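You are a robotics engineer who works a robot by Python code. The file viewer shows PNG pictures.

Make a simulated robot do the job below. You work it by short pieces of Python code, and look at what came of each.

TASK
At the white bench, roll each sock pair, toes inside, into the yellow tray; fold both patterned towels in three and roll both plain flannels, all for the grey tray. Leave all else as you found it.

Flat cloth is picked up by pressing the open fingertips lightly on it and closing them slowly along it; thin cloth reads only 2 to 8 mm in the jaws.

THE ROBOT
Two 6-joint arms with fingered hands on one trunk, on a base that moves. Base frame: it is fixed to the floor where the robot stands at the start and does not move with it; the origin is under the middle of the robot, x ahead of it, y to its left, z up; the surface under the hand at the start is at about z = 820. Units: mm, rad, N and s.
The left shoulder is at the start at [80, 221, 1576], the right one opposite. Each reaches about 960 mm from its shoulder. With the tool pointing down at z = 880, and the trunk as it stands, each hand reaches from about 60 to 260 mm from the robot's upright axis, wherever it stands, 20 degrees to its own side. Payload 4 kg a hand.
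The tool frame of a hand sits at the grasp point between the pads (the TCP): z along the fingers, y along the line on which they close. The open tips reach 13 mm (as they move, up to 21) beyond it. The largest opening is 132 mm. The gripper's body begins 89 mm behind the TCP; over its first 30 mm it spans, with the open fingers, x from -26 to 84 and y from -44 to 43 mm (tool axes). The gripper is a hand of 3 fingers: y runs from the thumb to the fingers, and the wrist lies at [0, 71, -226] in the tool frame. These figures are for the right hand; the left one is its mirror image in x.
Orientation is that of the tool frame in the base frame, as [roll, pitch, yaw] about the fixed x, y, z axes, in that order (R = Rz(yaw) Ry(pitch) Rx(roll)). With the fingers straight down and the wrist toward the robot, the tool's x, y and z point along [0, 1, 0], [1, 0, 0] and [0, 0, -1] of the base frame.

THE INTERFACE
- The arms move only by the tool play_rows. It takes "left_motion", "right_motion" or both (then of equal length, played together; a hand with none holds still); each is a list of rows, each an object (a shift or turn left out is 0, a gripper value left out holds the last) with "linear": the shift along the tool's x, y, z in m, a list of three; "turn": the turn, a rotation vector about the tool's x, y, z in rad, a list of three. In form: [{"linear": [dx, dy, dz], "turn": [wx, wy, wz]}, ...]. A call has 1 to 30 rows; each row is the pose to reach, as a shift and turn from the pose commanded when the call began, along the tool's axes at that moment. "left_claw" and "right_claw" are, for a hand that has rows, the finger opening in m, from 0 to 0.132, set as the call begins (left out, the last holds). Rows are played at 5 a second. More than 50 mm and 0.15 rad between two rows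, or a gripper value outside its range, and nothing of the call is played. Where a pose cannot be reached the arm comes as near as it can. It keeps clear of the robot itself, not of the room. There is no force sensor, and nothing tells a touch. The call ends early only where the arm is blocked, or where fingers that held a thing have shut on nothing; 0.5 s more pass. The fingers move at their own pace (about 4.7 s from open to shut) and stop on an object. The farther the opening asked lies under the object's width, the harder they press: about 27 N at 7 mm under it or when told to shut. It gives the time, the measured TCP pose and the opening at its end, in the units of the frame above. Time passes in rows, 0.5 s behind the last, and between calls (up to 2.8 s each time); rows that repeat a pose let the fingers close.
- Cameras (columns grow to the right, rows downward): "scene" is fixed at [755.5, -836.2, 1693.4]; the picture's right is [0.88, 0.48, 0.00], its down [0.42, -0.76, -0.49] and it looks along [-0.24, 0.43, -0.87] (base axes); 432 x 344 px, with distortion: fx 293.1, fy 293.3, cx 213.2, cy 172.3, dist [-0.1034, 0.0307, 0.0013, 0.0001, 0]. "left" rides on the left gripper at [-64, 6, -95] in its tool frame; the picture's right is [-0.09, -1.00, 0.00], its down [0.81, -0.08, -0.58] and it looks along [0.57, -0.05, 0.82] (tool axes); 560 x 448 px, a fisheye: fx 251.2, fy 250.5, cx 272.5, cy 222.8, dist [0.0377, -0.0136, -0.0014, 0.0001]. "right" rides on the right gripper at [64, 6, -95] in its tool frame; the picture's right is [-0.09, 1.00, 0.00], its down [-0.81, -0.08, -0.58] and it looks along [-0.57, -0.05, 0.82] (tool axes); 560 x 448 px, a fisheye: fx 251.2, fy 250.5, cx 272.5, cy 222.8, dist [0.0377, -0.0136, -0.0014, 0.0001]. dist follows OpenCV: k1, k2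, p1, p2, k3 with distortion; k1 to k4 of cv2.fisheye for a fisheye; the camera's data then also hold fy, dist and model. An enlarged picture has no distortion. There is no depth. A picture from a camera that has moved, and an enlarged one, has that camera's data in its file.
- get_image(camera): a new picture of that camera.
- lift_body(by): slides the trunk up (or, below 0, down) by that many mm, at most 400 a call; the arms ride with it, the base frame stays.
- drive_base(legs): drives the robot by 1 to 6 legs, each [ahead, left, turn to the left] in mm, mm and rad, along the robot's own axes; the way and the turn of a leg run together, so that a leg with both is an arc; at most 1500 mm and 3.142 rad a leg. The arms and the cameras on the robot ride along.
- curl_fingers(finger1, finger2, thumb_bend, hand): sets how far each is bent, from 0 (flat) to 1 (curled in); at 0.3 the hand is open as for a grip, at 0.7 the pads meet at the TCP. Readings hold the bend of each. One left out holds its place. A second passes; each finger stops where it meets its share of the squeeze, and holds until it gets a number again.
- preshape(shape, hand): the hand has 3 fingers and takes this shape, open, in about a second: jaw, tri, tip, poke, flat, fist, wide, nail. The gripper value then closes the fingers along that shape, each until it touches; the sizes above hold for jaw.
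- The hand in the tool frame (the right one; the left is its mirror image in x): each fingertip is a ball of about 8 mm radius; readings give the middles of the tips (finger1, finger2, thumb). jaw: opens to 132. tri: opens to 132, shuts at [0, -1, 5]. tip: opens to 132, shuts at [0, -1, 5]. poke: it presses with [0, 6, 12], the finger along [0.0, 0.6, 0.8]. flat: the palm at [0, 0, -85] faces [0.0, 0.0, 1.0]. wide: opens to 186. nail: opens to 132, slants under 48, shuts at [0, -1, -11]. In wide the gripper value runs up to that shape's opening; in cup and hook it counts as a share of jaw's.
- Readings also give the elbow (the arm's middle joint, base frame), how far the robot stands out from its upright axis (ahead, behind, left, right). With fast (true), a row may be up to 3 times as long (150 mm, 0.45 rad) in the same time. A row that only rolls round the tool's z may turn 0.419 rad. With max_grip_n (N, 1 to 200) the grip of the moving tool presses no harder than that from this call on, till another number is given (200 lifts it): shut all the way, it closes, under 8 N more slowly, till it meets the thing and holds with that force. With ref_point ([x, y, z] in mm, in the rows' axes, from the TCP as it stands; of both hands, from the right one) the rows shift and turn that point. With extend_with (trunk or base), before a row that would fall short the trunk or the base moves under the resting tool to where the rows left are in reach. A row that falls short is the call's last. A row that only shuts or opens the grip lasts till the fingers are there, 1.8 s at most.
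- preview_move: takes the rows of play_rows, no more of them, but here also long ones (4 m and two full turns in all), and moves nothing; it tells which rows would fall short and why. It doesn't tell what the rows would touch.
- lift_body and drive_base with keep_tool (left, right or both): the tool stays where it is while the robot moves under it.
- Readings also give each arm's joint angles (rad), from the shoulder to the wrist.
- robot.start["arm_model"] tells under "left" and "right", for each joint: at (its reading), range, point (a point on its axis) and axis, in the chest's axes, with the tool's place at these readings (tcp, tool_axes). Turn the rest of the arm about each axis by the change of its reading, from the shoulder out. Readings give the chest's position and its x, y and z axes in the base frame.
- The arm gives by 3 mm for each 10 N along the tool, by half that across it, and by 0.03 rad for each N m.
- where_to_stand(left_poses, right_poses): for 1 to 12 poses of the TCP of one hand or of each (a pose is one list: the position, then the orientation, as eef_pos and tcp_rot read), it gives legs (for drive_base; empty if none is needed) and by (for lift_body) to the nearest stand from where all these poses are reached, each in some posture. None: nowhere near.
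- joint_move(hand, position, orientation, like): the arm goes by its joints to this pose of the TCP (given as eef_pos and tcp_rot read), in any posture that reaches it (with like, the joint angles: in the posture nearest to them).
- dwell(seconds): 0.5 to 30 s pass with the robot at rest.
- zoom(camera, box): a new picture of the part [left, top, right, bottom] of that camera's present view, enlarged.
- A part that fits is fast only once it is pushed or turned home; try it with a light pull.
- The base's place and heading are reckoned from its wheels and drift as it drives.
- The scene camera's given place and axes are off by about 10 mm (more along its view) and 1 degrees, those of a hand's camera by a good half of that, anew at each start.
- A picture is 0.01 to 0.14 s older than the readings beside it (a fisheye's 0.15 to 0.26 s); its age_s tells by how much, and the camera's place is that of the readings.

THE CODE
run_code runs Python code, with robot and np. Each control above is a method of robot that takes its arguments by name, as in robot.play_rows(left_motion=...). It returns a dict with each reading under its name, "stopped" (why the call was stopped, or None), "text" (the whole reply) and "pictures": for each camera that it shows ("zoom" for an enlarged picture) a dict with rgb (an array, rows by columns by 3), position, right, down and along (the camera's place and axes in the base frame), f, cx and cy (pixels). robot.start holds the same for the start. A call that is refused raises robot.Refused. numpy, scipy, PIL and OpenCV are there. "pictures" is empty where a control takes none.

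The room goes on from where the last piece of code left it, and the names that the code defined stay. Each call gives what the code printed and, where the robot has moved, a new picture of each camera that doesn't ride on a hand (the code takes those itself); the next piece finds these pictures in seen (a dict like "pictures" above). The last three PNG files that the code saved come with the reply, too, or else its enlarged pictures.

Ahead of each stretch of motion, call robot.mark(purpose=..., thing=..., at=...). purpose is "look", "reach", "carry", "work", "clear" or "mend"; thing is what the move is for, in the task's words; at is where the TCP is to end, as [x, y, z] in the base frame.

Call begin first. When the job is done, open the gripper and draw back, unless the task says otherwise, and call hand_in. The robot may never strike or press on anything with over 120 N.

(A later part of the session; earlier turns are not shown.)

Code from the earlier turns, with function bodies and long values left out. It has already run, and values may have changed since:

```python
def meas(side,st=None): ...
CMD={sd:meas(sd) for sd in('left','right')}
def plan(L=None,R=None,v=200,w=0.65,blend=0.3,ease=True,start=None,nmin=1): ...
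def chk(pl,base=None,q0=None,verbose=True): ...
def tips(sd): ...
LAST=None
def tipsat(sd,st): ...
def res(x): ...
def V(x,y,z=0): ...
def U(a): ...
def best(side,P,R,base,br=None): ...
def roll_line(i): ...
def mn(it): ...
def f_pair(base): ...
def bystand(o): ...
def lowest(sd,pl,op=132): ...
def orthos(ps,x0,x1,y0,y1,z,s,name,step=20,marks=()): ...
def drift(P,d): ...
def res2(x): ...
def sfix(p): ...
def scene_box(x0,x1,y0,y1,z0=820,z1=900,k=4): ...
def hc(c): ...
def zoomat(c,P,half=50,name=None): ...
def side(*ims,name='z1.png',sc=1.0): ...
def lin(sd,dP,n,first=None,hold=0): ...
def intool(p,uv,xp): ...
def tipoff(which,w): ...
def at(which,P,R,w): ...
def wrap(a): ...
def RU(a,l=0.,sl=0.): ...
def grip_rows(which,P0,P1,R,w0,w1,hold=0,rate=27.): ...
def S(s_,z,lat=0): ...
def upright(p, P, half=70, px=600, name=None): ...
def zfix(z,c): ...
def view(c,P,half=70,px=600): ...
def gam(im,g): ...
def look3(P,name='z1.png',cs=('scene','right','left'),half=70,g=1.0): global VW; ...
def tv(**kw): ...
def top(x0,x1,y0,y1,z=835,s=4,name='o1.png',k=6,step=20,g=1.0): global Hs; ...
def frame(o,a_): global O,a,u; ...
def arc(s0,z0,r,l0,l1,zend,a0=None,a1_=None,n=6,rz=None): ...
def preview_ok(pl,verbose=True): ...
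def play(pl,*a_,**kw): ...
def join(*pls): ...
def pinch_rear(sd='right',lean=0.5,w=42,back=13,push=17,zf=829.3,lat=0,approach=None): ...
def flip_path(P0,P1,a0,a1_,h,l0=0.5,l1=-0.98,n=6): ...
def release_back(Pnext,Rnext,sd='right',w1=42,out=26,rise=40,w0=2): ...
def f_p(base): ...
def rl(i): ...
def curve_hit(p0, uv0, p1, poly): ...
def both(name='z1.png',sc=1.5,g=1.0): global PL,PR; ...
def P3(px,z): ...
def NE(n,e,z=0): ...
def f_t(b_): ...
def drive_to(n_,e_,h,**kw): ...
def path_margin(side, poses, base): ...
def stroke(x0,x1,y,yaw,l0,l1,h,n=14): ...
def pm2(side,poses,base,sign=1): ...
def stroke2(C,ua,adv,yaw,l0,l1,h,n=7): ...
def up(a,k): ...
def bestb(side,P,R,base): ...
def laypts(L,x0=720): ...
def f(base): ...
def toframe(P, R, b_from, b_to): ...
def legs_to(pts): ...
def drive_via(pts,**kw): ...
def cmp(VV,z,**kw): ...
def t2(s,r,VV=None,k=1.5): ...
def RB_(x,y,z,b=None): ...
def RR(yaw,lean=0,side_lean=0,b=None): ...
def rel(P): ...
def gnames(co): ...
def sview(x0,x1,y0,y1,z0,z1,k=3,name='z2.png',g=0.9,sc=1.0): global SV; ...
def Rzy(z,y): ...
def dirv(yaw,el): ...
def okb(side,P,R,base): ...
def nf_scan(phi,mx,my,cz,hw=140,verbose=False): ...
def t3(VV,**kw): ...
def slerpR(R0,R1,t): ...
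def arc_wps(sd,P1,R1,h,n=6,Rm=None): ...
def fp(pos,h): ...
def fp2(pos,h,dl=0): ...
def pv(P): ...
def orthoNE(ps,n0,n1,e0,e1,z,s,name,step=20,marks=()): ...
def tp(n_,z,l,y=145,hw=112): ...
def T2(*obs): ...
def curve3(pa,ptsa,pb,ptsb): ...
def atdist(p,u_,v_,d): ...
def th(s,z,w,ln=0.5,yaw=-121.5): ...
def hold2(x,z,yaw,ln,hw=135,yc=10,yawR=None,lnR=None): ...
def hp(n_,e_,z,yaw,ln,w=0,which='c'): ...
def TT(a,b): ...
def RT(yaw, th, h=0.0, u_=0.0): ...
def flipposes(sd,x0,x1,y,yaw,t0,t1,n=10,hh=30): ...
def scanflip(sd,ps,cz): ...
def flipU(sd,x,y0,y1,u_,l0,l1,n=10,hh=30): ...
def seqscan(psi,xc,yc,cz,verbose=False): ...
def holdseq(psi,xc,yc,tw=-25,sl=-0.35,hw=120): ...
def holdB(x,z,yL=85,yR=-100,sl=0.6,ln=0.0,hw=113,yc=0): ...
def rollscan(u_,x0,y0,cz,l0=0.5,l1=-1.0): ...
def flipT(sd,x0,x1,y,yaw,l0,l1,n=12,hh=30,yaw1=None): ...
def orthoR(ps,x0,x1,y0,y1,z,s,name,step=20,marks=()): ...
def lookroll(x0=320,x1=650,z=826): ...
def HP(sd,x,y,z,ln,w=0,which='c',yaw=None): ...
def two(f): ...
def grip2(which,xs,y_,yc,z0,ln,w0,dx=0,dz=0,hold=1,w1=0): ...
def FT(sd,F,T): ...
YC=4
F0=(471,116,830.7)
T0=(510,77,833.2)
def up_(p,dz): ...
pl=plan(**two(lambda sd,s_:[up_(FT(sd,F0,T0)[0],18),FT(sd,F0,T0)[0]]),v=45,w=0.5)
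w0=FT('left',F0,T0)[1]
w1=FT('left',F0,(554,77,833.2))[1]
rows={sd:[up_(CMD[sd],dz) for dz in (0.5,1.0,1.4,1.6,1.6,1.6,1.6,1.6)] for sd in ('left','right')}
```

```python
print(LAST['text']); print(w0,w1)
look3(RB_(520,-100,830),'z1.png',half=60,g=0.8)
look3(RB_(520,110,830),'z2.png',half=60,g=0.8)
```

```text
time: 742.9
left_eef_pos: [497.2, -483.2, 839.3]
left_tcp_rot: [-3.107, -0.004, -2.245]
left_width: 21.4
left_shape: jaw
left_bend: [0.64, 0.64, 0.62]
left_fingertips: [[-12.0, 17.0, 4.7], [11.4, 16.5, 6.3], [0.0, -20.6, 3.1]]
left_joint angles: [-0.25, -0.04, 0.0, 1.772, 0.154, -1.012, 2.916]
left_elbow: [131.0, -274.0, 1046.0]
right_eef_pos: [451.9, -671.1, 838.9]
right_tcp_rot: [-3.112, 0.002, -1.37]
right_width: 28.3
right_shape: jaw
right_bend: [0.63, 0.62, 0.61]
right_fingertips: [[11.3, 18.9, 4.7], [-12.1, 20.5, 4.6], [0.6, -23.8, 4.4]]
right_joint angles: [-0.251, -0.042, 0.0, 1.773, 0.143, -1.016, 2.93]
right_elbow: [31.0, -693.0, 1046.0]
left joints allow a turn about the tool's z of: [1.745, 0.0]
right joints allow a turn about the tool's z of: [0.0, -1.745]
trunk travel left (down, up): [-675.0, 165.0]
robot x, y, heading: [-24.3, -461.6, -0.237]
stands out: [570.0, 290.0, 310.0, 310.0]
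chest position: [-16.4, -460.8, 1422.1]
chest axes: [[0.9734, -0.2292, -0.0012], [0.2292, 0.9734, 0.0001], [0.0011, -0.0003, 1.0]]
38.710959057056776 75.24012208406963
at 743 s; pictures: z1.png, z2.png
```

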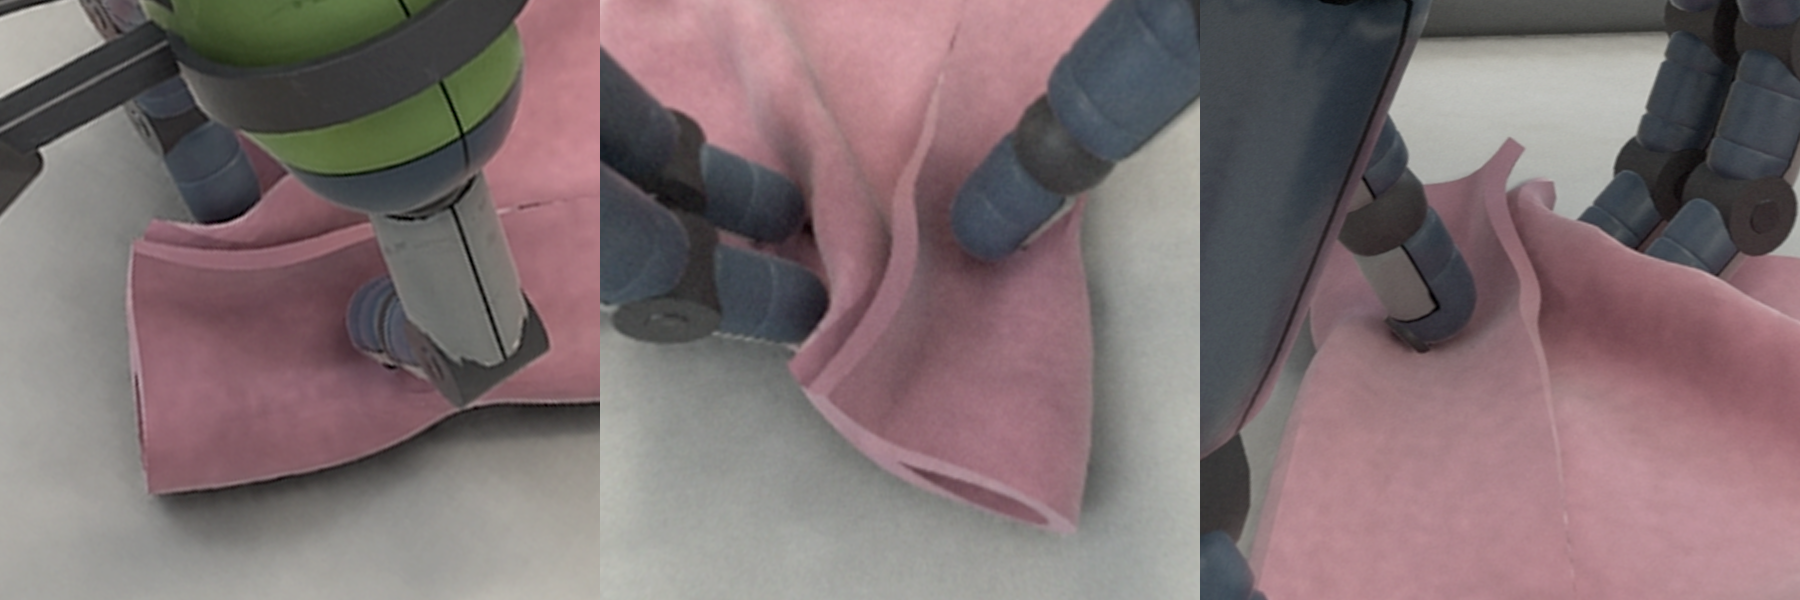

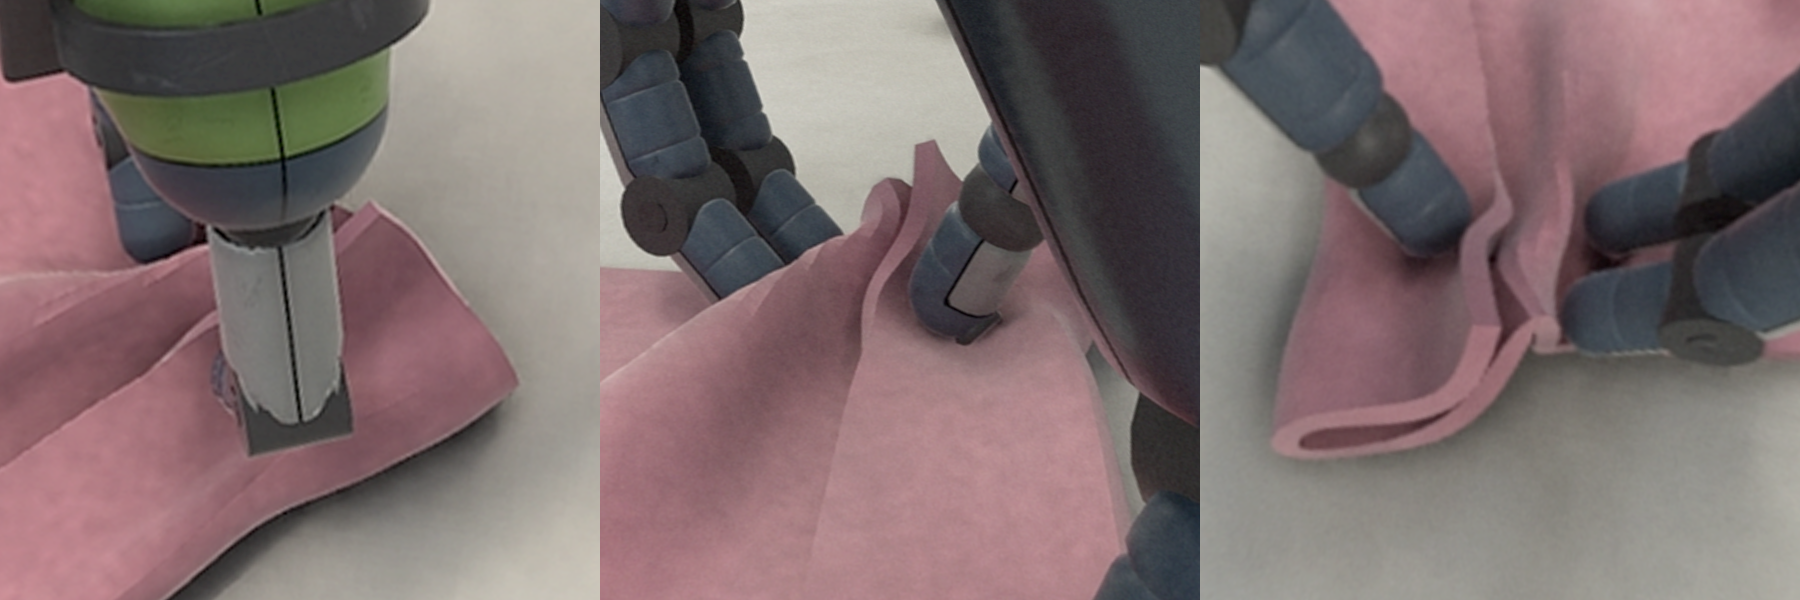

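```python
def FP(sd,x,y,z,yaw,ln,w):
    s_=1 if sd=='left' else -1
    return at('f',RB_(x,YC+s_*y,z),RR(s_*yaw,ln),w)
for sd in ('left','right'): print(np.round(rel(CMD[sd][0]+CMD[sd][1]@tipoff('f',22)),1))
robot.mark(purpose='mend',thing='pink flannel',at=list(map(float,RB_(505,4,865))))
pl=plan(**two(lambda sd,s_:[FP(sd,494,105,832.0,153,-0.12,22),FP(sd,478,115,832.0,148,-0.2,22),FP(sd,477,116,842,147,-0.2,22),FP(sd,490,112,865,145,-0.25,22)]),v=40,w=0.4,blend=0.15)
chk(pl); play(pl,lc=40,rc=40)
lookroll(z=826)
```

```text
[495.1 108.7 833.1]
[ 495.1 -100.7  833.1]
left rows 12 min margin 0.08 at 1 [-0.26 -0.    1.74  0.14 -1.07  2.92] end [-0.27  0.13  1.69  0.15 -1.39  2.8 ] max dq 0.07 elbow zmin 1046
right rows 12 min margin 0.08 at 1 [-0.25 -0.    1.74  0.14 -1.07  2.92] end [-0.26  0.13  1.69  0.15 -1.39  2.8 ] max dq 0.07 elbow zmin 1046
  left [ 492.1 -477.8  865.4] err [-0.1  0.8  0.3] 0.005 w 40.1 q [-0.27  0.12  1.7   0.14 -1.39  2.81] |  right [ 445.  -673.4  865.1] err [ 0.1  1.1 -0. ] 0.001 w 39.8 q [-0.27  0.12  1.7   0.14 -1.4   2.81] | t 745.8
(695, 743, 3)
at 746 s; pictures: scene, z1.png, z3.png, z2.png
```

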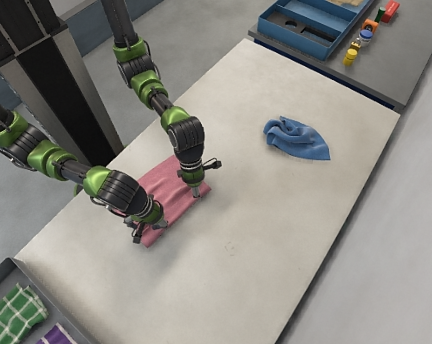

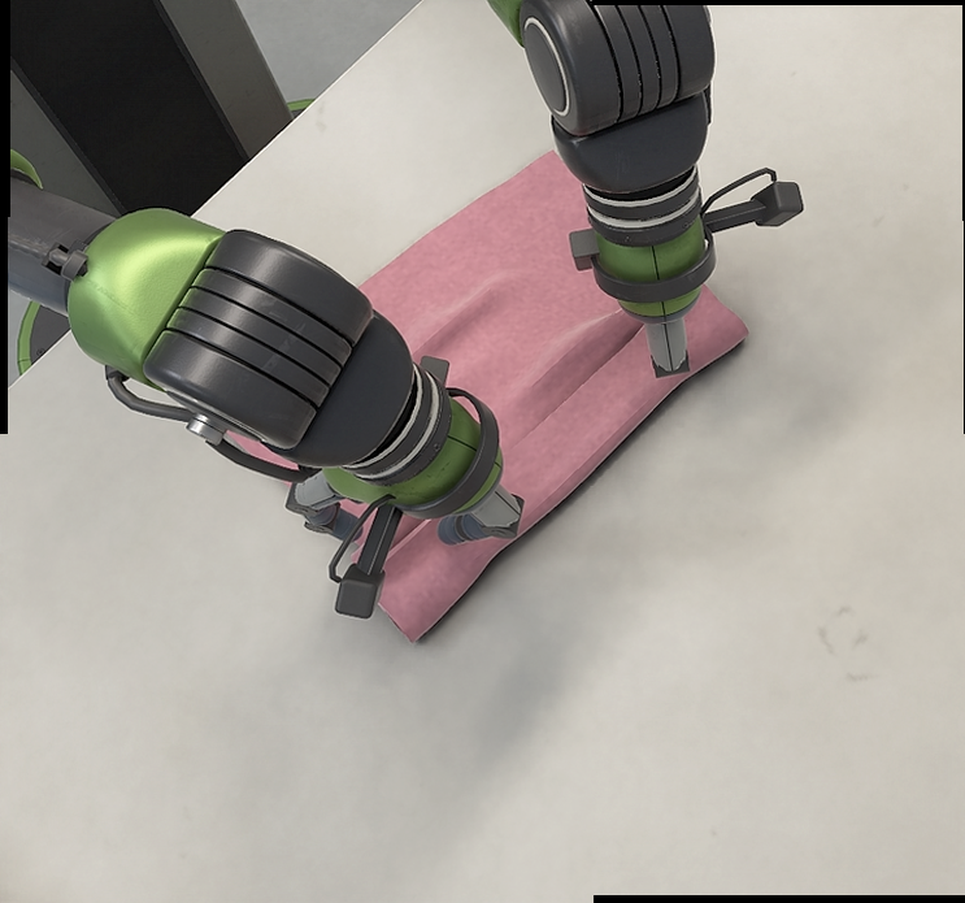

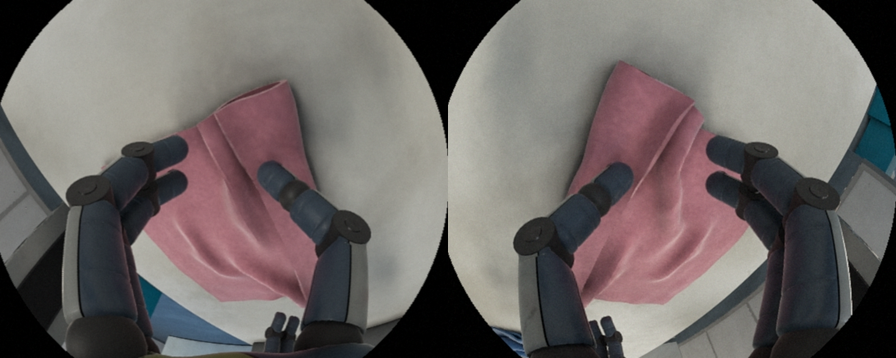

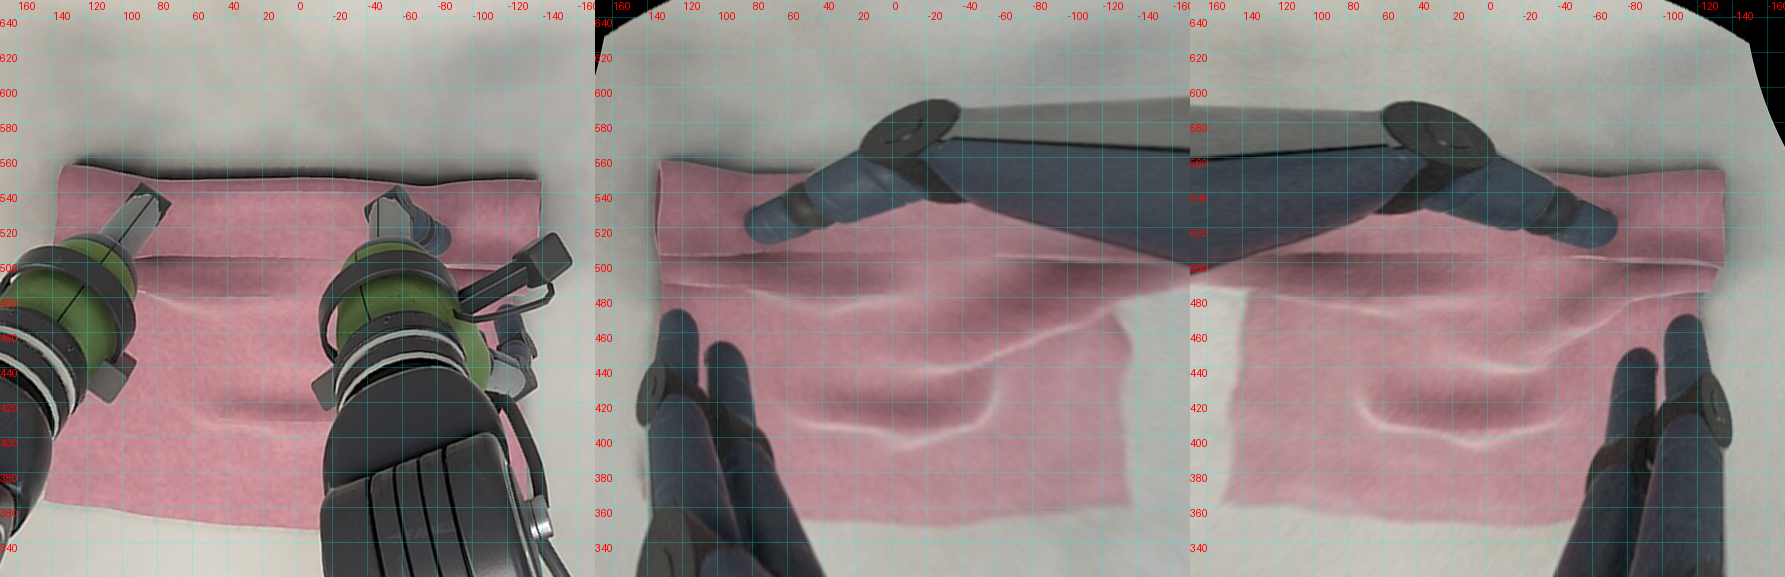

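```python
def FTy(sd,F,Tx,Tz,yaw=145):
    """finger midpoint F (x,y,z), thumb at x=Tx,z=Tz along the jaw line of this yaw"""
    dx=Tx-F[0]; return FT(sd,F,(Tx,F[1]-dx*np.tan(np.radians(180-yaw)),Tz))
def bite_rows(sd,F,w0,lns,yaw=145,hold=2,dF=(0,0,0)):
    n=max(2,int(np.ceil(w0/27/0.2))); out=[]
    for i in range(1,n+1):
        f=i/n; ln=np.interp(f,np.linspace(0,1,len(lns)),lns)
        out.append(FP(sd,F[0]+dF[0]*f,F[1]+dF[1]*f,F[2]+dF[2]*f,yaw,ln,w0*(1-f)))
    return out+[out[-1]]*hold
cr={'left':552,'right':551}
Fs={sd:(cr[sd]-22,101,835.0) for sd in cr}
st={sd:FTy(sd,Fs[sd],cr[sd]+13,828.8) for sd in cr}
print(st['left'][1:]); w0=st['left'][1]; ln0=st['left'][3]
robot.mark(purpose='reach',thing='pink flannel',at=list(map(float,RB_(545,4,837))))
pl=plan(**two(lambda sd,s_:[up_(st[sd][0],20),st[sd][0]]),v=55,w=0.5)
chk(pl); play(pl,lc=w0,rc=w0)
for sd in ('left','right'): print(sd, np.round([rel(t) for t in tips(sd)],1))
look3(RB_(545,-100,830),'z1.png',half=60,g=0.8)
look3(RB_(545,110,830),'z2.png',half=60,g=0.8)
```

```text
(np.float64(26.67459879133778), np.float64(145.0), np.float64(-0.1441011516964022))
left rows 9 min margin 0.20 at 0 [-0.27  0.13  1.69  0.15 -1.39  2.8 ] end [-0.25  0.17  1.54  0.2  -1.2   2.76] max dq 0.04 elbow zmin 1055
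right rows 9 min margin 0.20 at 0 [-0.26  0.13  1.69  0.15 -1.39  2.8 ] end [-0.25  0.17  1.55  0.2  -1.2   2.76] max dq 0.04 elbow zmin 1055
  left [ 530.1 -499.8  838.4] err [0.2 0.5 1.5] 0.006 w 26.9 q [-0.26  0.17  1.55  0.19 -1.2   2.76] |  right [ 487.6 -671.1  838.1] err [0.2 1.  1.2] 0.004 w 26.9 q [-0.25  0.16  1.56  0.2  -1.2   2.76] | t 748.1
left [[536.9 115.6 836.6]
 [522.7  95.4 836.2]
 [565.4  81.  830.7]]
right [[ 536.1 -105.4  835.8]
 [ 522.2  -86.   835.9]
 [ 564.6  -71.   832. ]]
at 748 s; pictures: scene, z1.png, z2.png
```

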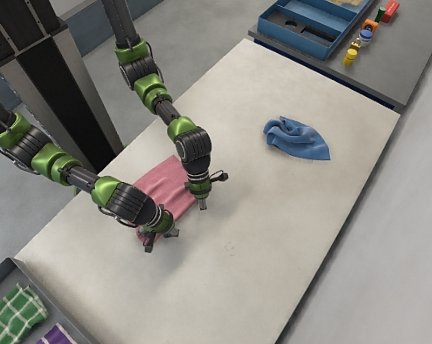

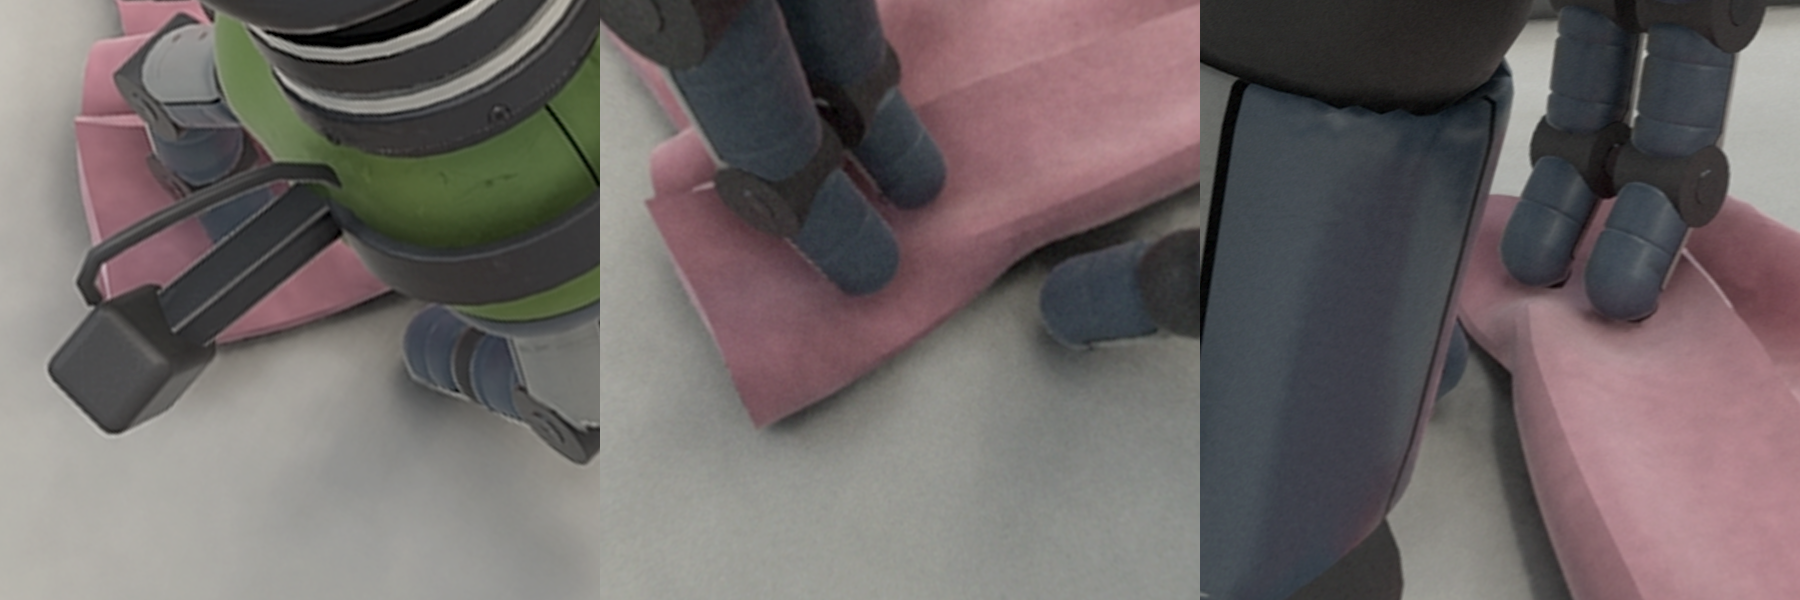

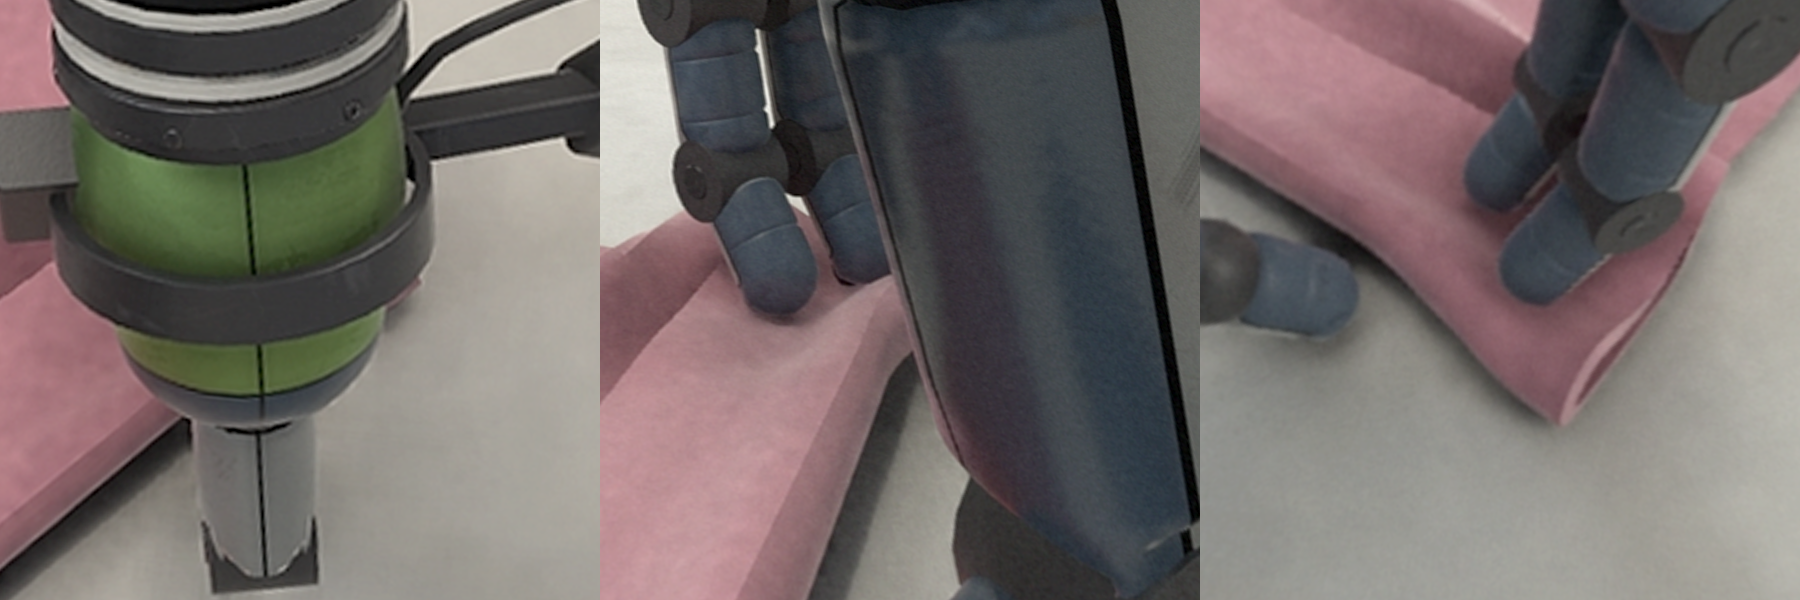

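```python
robot.mark(purpose='work',thing='pink flannel',at=list(map(float,RB_(520,4,866))))
rows={sd:bite_rows(sd,Fs[sd],w0,[ln0,-0.17,-0.2,-0.22,-0.17,-0.05],hold=2) for sd in cr}
play(rows,lc=0,rc=0)
for sd in ('left','right'): print(sd, np.round([rel(t) for t in tips(sd)],1))
look3(RB_(545,-100,830),'z1.png',half=60,g=0.8)
look3(RB_(545,110,830),'z2.png',half=60,g=0.8)
print([np.round(rel(CMD[sd][0]+CMD[sd][1]@tipoff('c',0)),1) for sd in cr])
```

```text
left [ 521.2 -489.9  841.1] err [0.2 0.3 1.5] 0.005 w 0.0 q [-0.23  0.08  1.66  0.25 -1.14  2.72] |  right [ 474.2 -676.   840.9] err [-0.6  1.1  1.3] 0.004 w 0.0 q [-0.22  0.07  1.66  0.25 -1.14  2.72] | t 750.1
left [[539.2 113.3 835.9]
 [525.4  94.  835.1]
 [546.9  94.1 835.1]]
right [[ 540.1 -102.   836. ]
 [ 522.2  -86.   834.9]
 [ 542.   -86.1  835.3]]
[array([536.5, 100.4, 834.6]), array([535.5, -92.4, 834.6])]
at 751 s; pictures: scene, z1.png, z2.png
```

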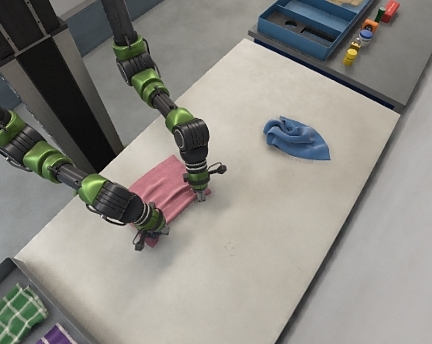

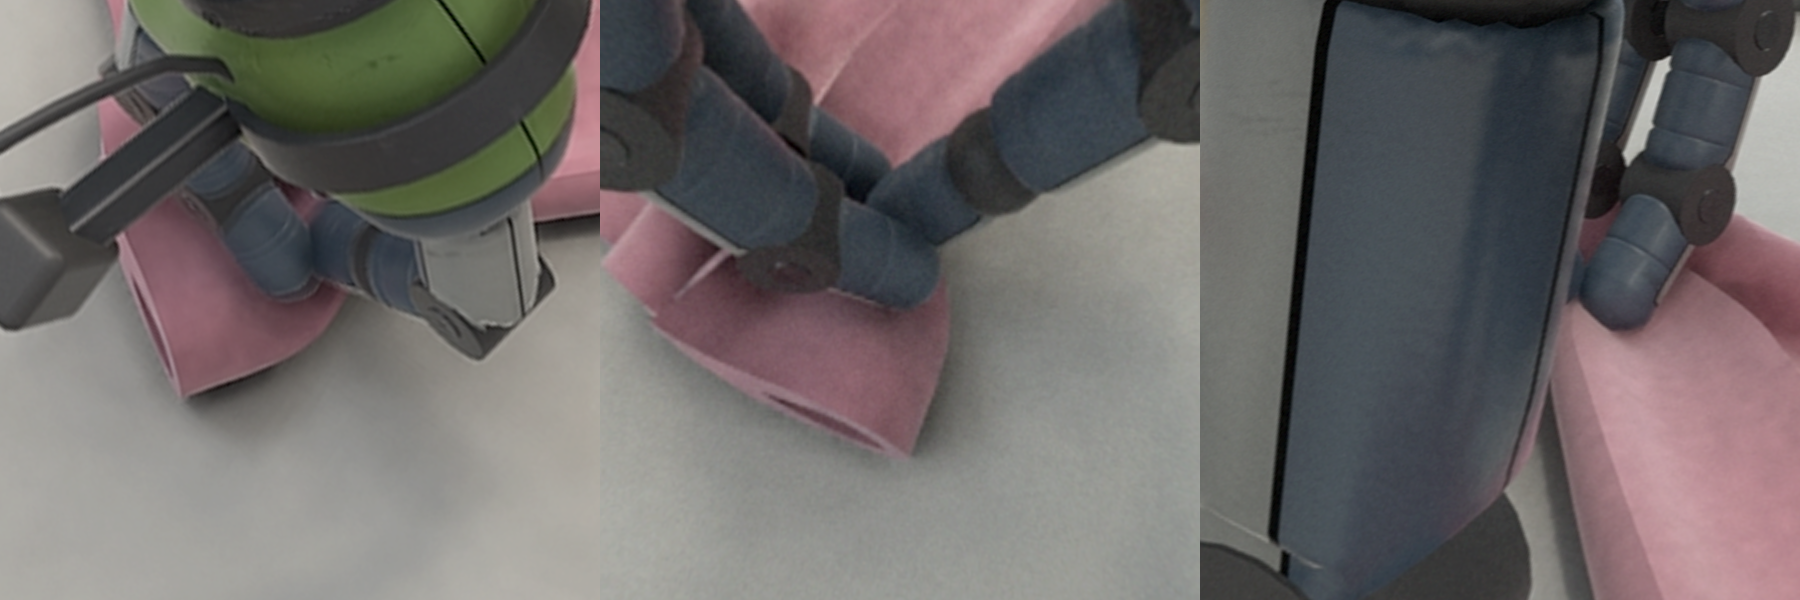

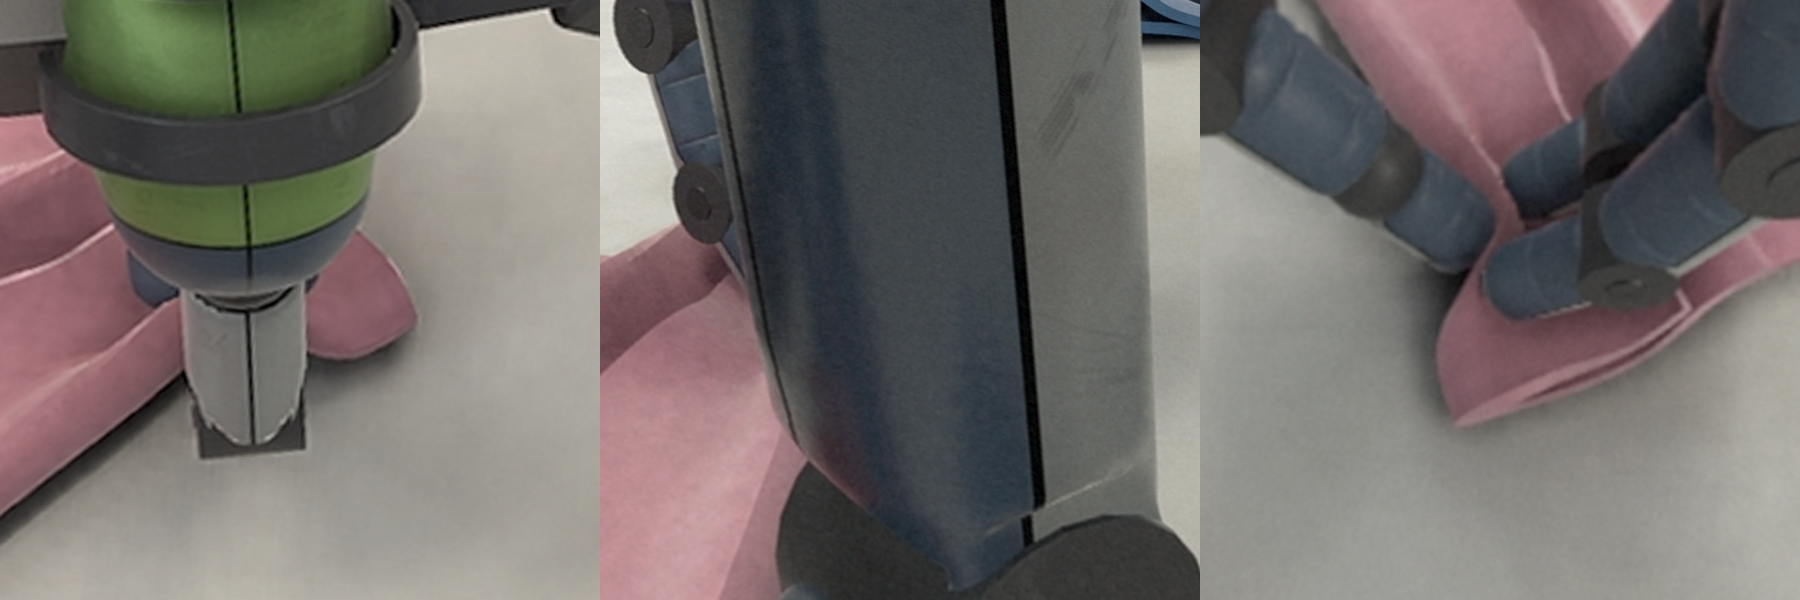

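```python
robot.mark(purpose='mend',thing='pink flannel',at=list(map(float,RB_(545,-85,837))))
Fs['right']=(528,101,835.0)
p,w0r,_,ln0r=FTy('right',Fs['right'],563,827.0); print(w0r,ln0r)
rows=[FP('right',529,101,839,145,-0.05,0),FP('right',529,101,842,145,-0.05,4),FP('right',528.5,101,843,145,-0.07,10),FP('right',528,101,843,145,-0.1,16),FP('right',528,101,843,145,-0.13,22),FP('right',528,101,842,145,-0.16,w0r),up_(p,4),up_(p,1.5),p]
play({'right':rows},rc=w0r)
for sd in ('right',): print(sd, np.round([rel(t) for t in tips(sd)],1))
look3(RB_(545,-100,830),'z1.png',half=60,g=0.8)
```

```text
26.969598350950804 -0.18509169905948084
  left [ 521.4 -489.6  841. ] err [0.4 0.6 1.4] 0.006 w 0.0 q [-0.23  0.08  1.66  0.25 -1.14  2.72] |  right [ 487.2 -670.3  838.4] err [0.5 1.5 2.4] 0.005 w 26.9 q [-0.26  0.18  1.54  0.18 -1.23  2.78] | t 752.7
right [[ 535.5 -105.7  836.3]
 [ 520.2  -86.   838.4]
 [ 563.2  -70.4  830.4]]
at 753 s; pictures: scene, z1.png
```

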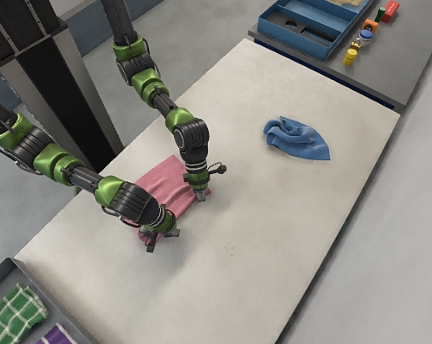

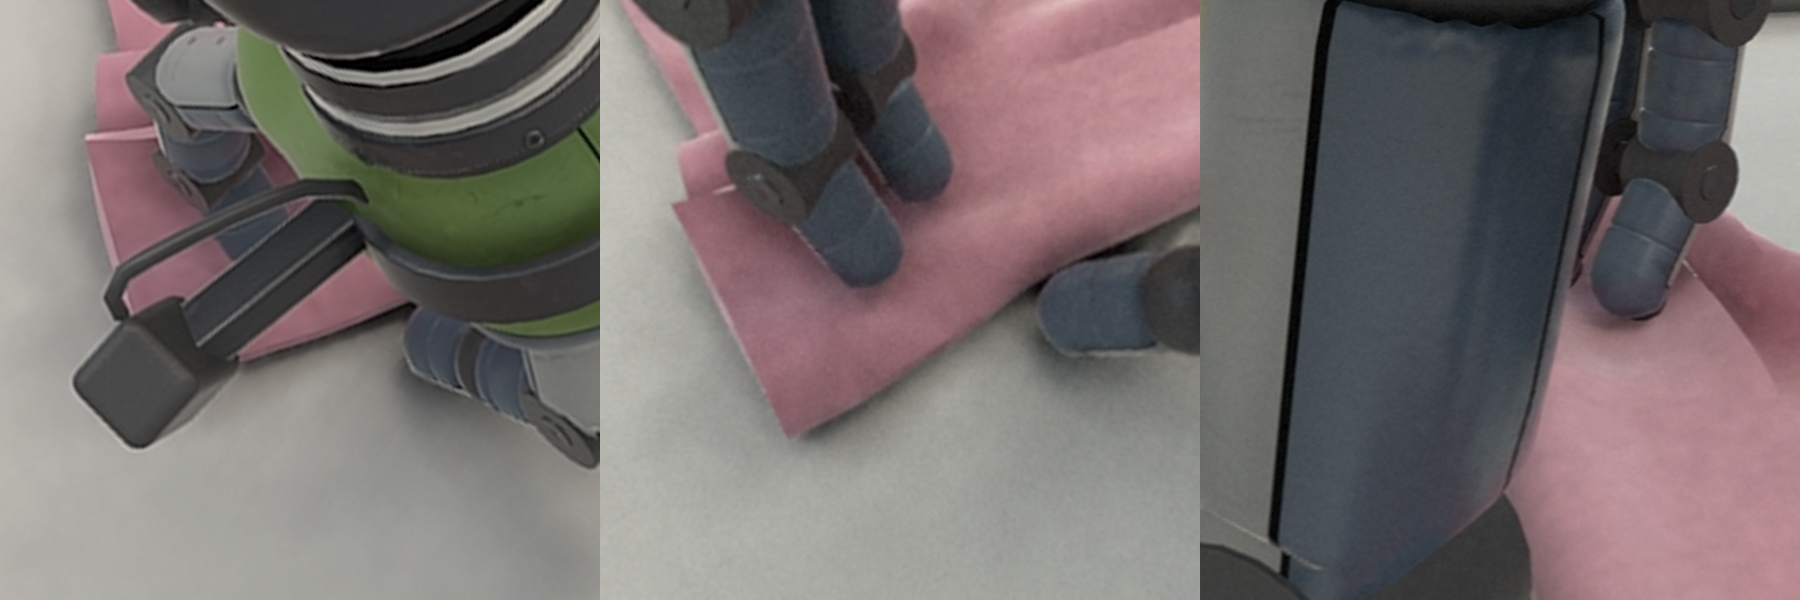

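```python
rows={'right':bite_rows('right',(529,101,834.5),w0r,[-0.16,-0.16,-0.18,-0.21,-0.25,-0.27],hold=2,dF=(1,0,0.5))}
play(rows,rc=0)
for sd in ('right',): print(sd, np.round([rel(t) for t in tips(sd)],1))
look3(RB_(545,-100,830),'z1.png',half=60,g=0.8)
```

```text
left [ 521.5 -490.2  840.9] err [ 0.5 -0.   1.3] 0.004 w 0.0 q [-0.23  0.08  1.66  0.25 -1.14  2.72] |  right [ 476.9 -675.5  838.9] err [0.4 1.5 1.2] 0.005 w 0.0 q [-0.27  0.21  1.51  0.14 -1.31  2.79] | t 754.7
right [[544.9 -99.2 836.2]
 [524.7 -84.3 836. ]
 [542.7 -86.6 833.2]]
at 755 s; pictures: scene, z1.png
```

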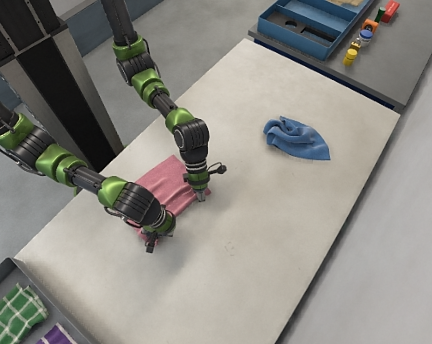

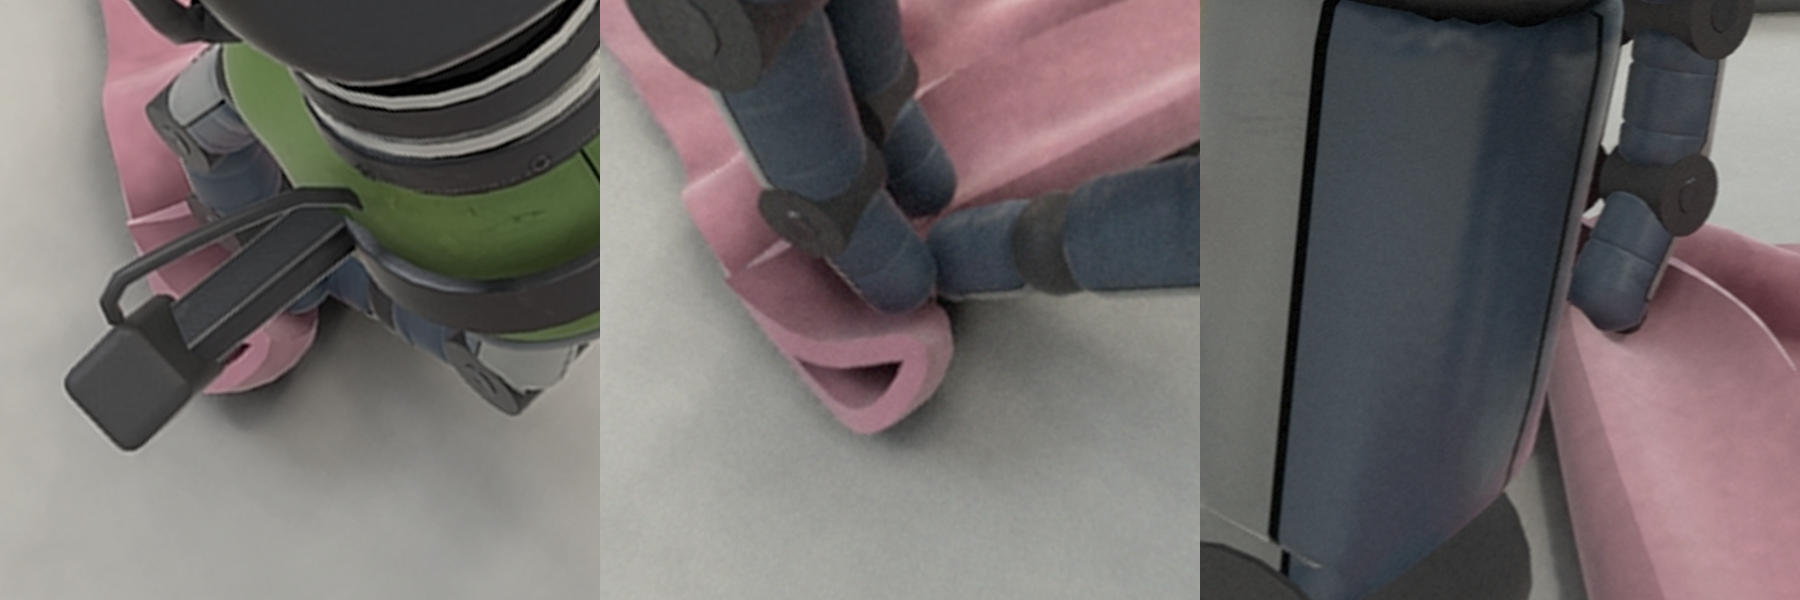

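```python
robot.mark(purpose='work',thing='pink flannel',at=list(map(float,RB_(530,4,862))))
print([np.round(rel(CMD[sd][0]+CMD[sd][1]@tipoff('c',0)),1) for sd in cr])
pl=plan(L=[HP('left',538,101,845,0.0),HP('left',533,101.5,858,0.15)],R=[HP('right',538,-93,845,-0.15),HP('right',533,-93.5,858,0.1)],v=50,w=0.45)
chk(pl); play(pl)
lookroll(z=835)
```

```text
[array([536.5, 100.4, 834.6]), array([536.3, -92.6, 832.9])]
left rows 7 min margin 0.29 at 0 [-0.22  0.08  1.65  0.26 -1.13  2.71] end [-0.18 -0.04  1.8   0.38 -1.    2.63] max dq 0.04 elbow zmin 1046
right rows 7 min margin 0.22 at 0 [-0.26  0.21  1.51  0.15 -1.3   2.78] end [-0.18 -0.01  1.79  0.35 -1.06  2.66] max dq 0.07 elbow zmin 1047
  left [ 517.5 -486.9  862.7] err [ 0.4  0.6 -0.2] 0.005 w 0.0 q [-0.18 -0.04  1.81  0.38 -1.    2.63] |  right [ 471.6 -676.4  863. ] err [0.2 1.4 0. ] 0.004 w 0.0 q [-0.19 -0.01  1.8   0.34 -1.06  2.67] | t 756.7
(695, 743, 3)
at 759 s; pictures: scene, z1.png, z3.png, z2.png
```

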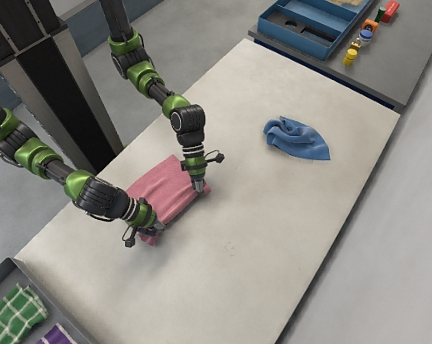

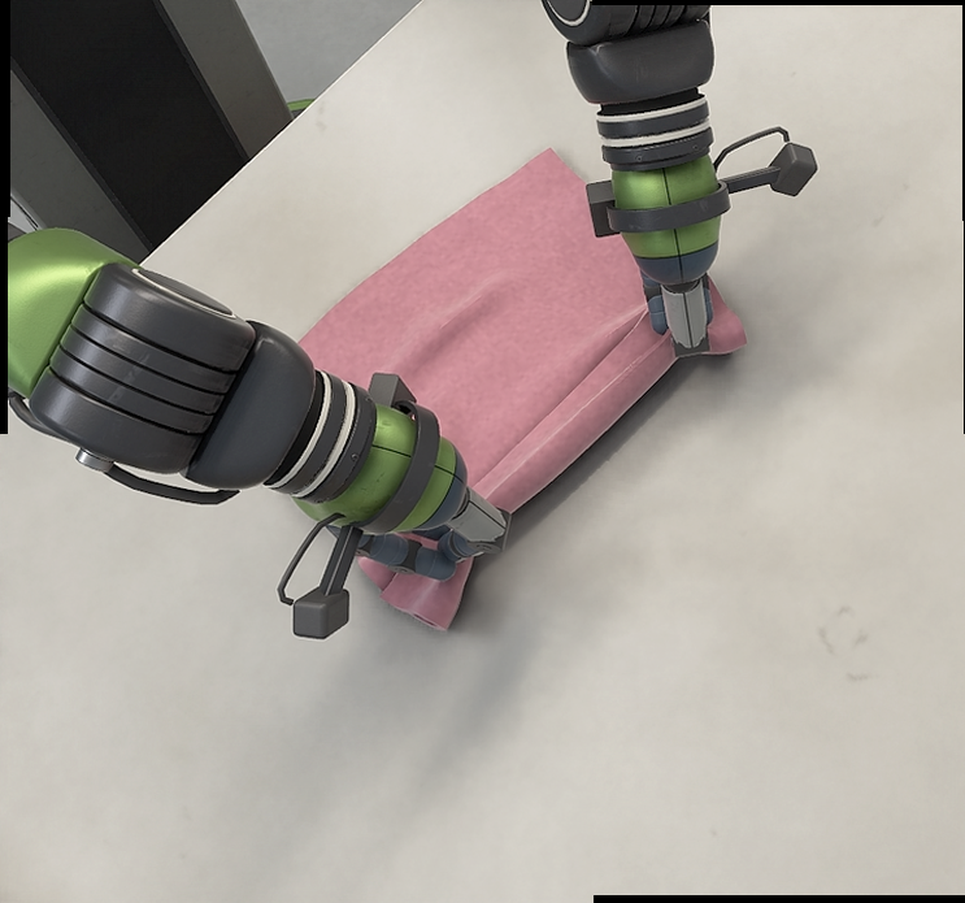

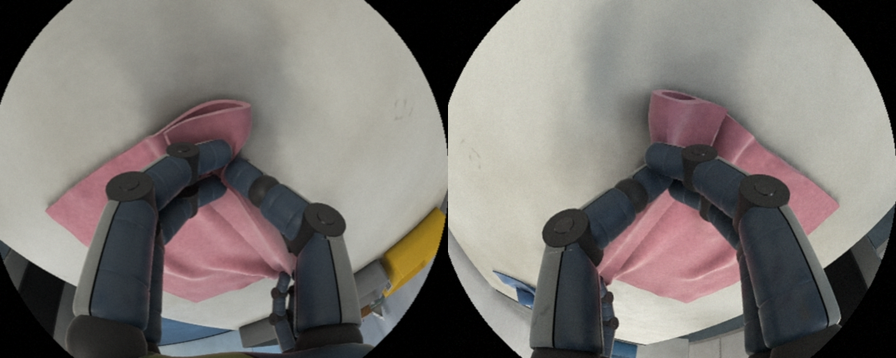

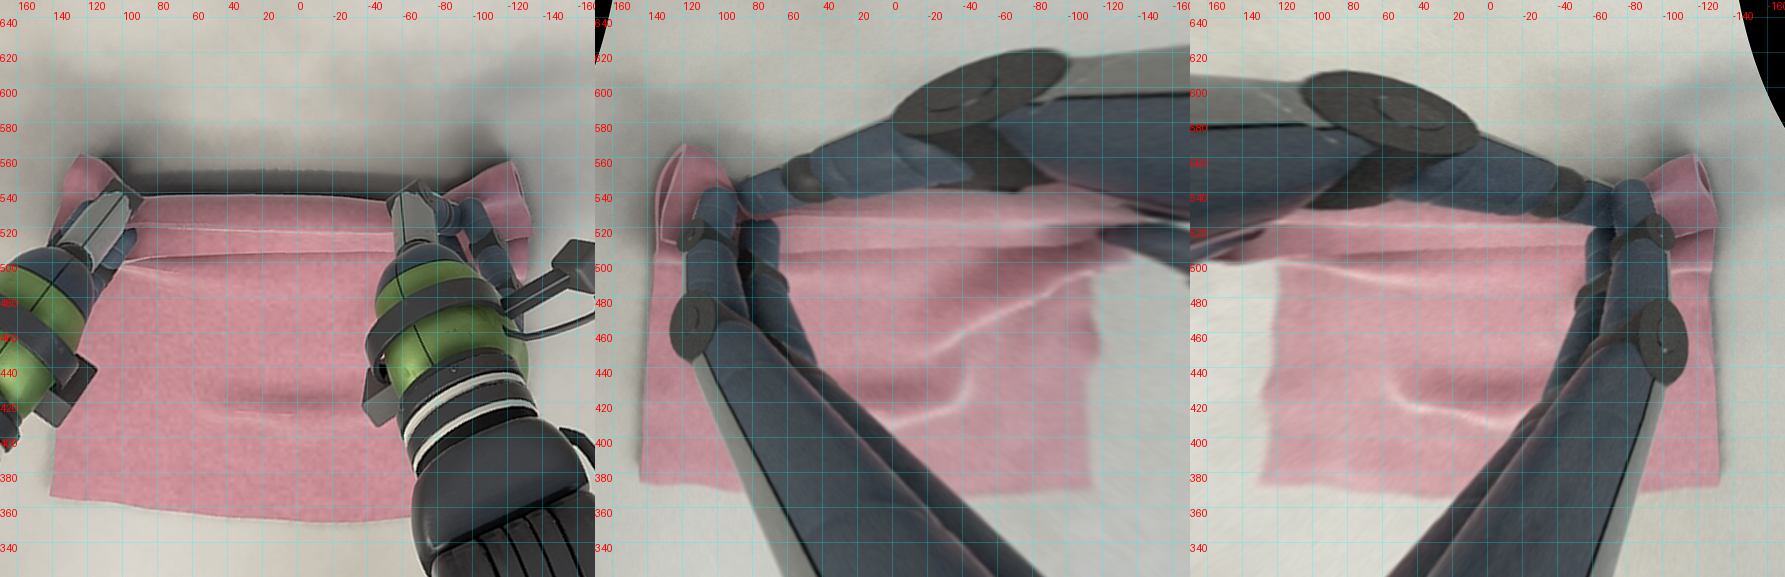

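```python
robot.mark(purpose='work',thing='pink flannel',at=list(map(float,RB_(462,4,850))))
pl=plan(**two(lambda sd,s_:[HP(sd,524,4+s_*97.5,872,0.35),HP(sd,502,4+s_*97.5,877,0.6),HP(sd,480,4+s_*97.5,868,0.8)]),v=55,w=0.45)
chk(pl); play(pl)
lookroll(z=835)
```

```text
left rows 11 min margin 0.38 at 0 [-0.17 -0.04  1.81  0.39 -0.99  2.62] end [-0.   -0.41  1.84  1.64 -0.61  1.43] max dq 0.24 elbow zmin 1045
right rows 11 min margin 0.35 at 0 [-0.18 -0.02  1.8   0.36 -1.04  2.65] end [ 0.   -0.41  1.84  1.64 -0.62  1.43] max dq 0.24 elbow zmin 1045
  left [ 464.1 -472.3  871.7] err [0.4 0.6 0.2] 0.003 w 0.0 q [ 0.   -0.41  1.84  1.64 -0.62  1.44] |  right [ 416.6 -665.7  871.3] err [-0.4  0.8 -0.2] 0.001 w 0.0 q [-0.   -0.42  1.85  1.65 -0.6   1.43] | t 761.8
(695, 743, 3)
at 762 s; pictures: scene, z1.png, z3.png, z2.png
```

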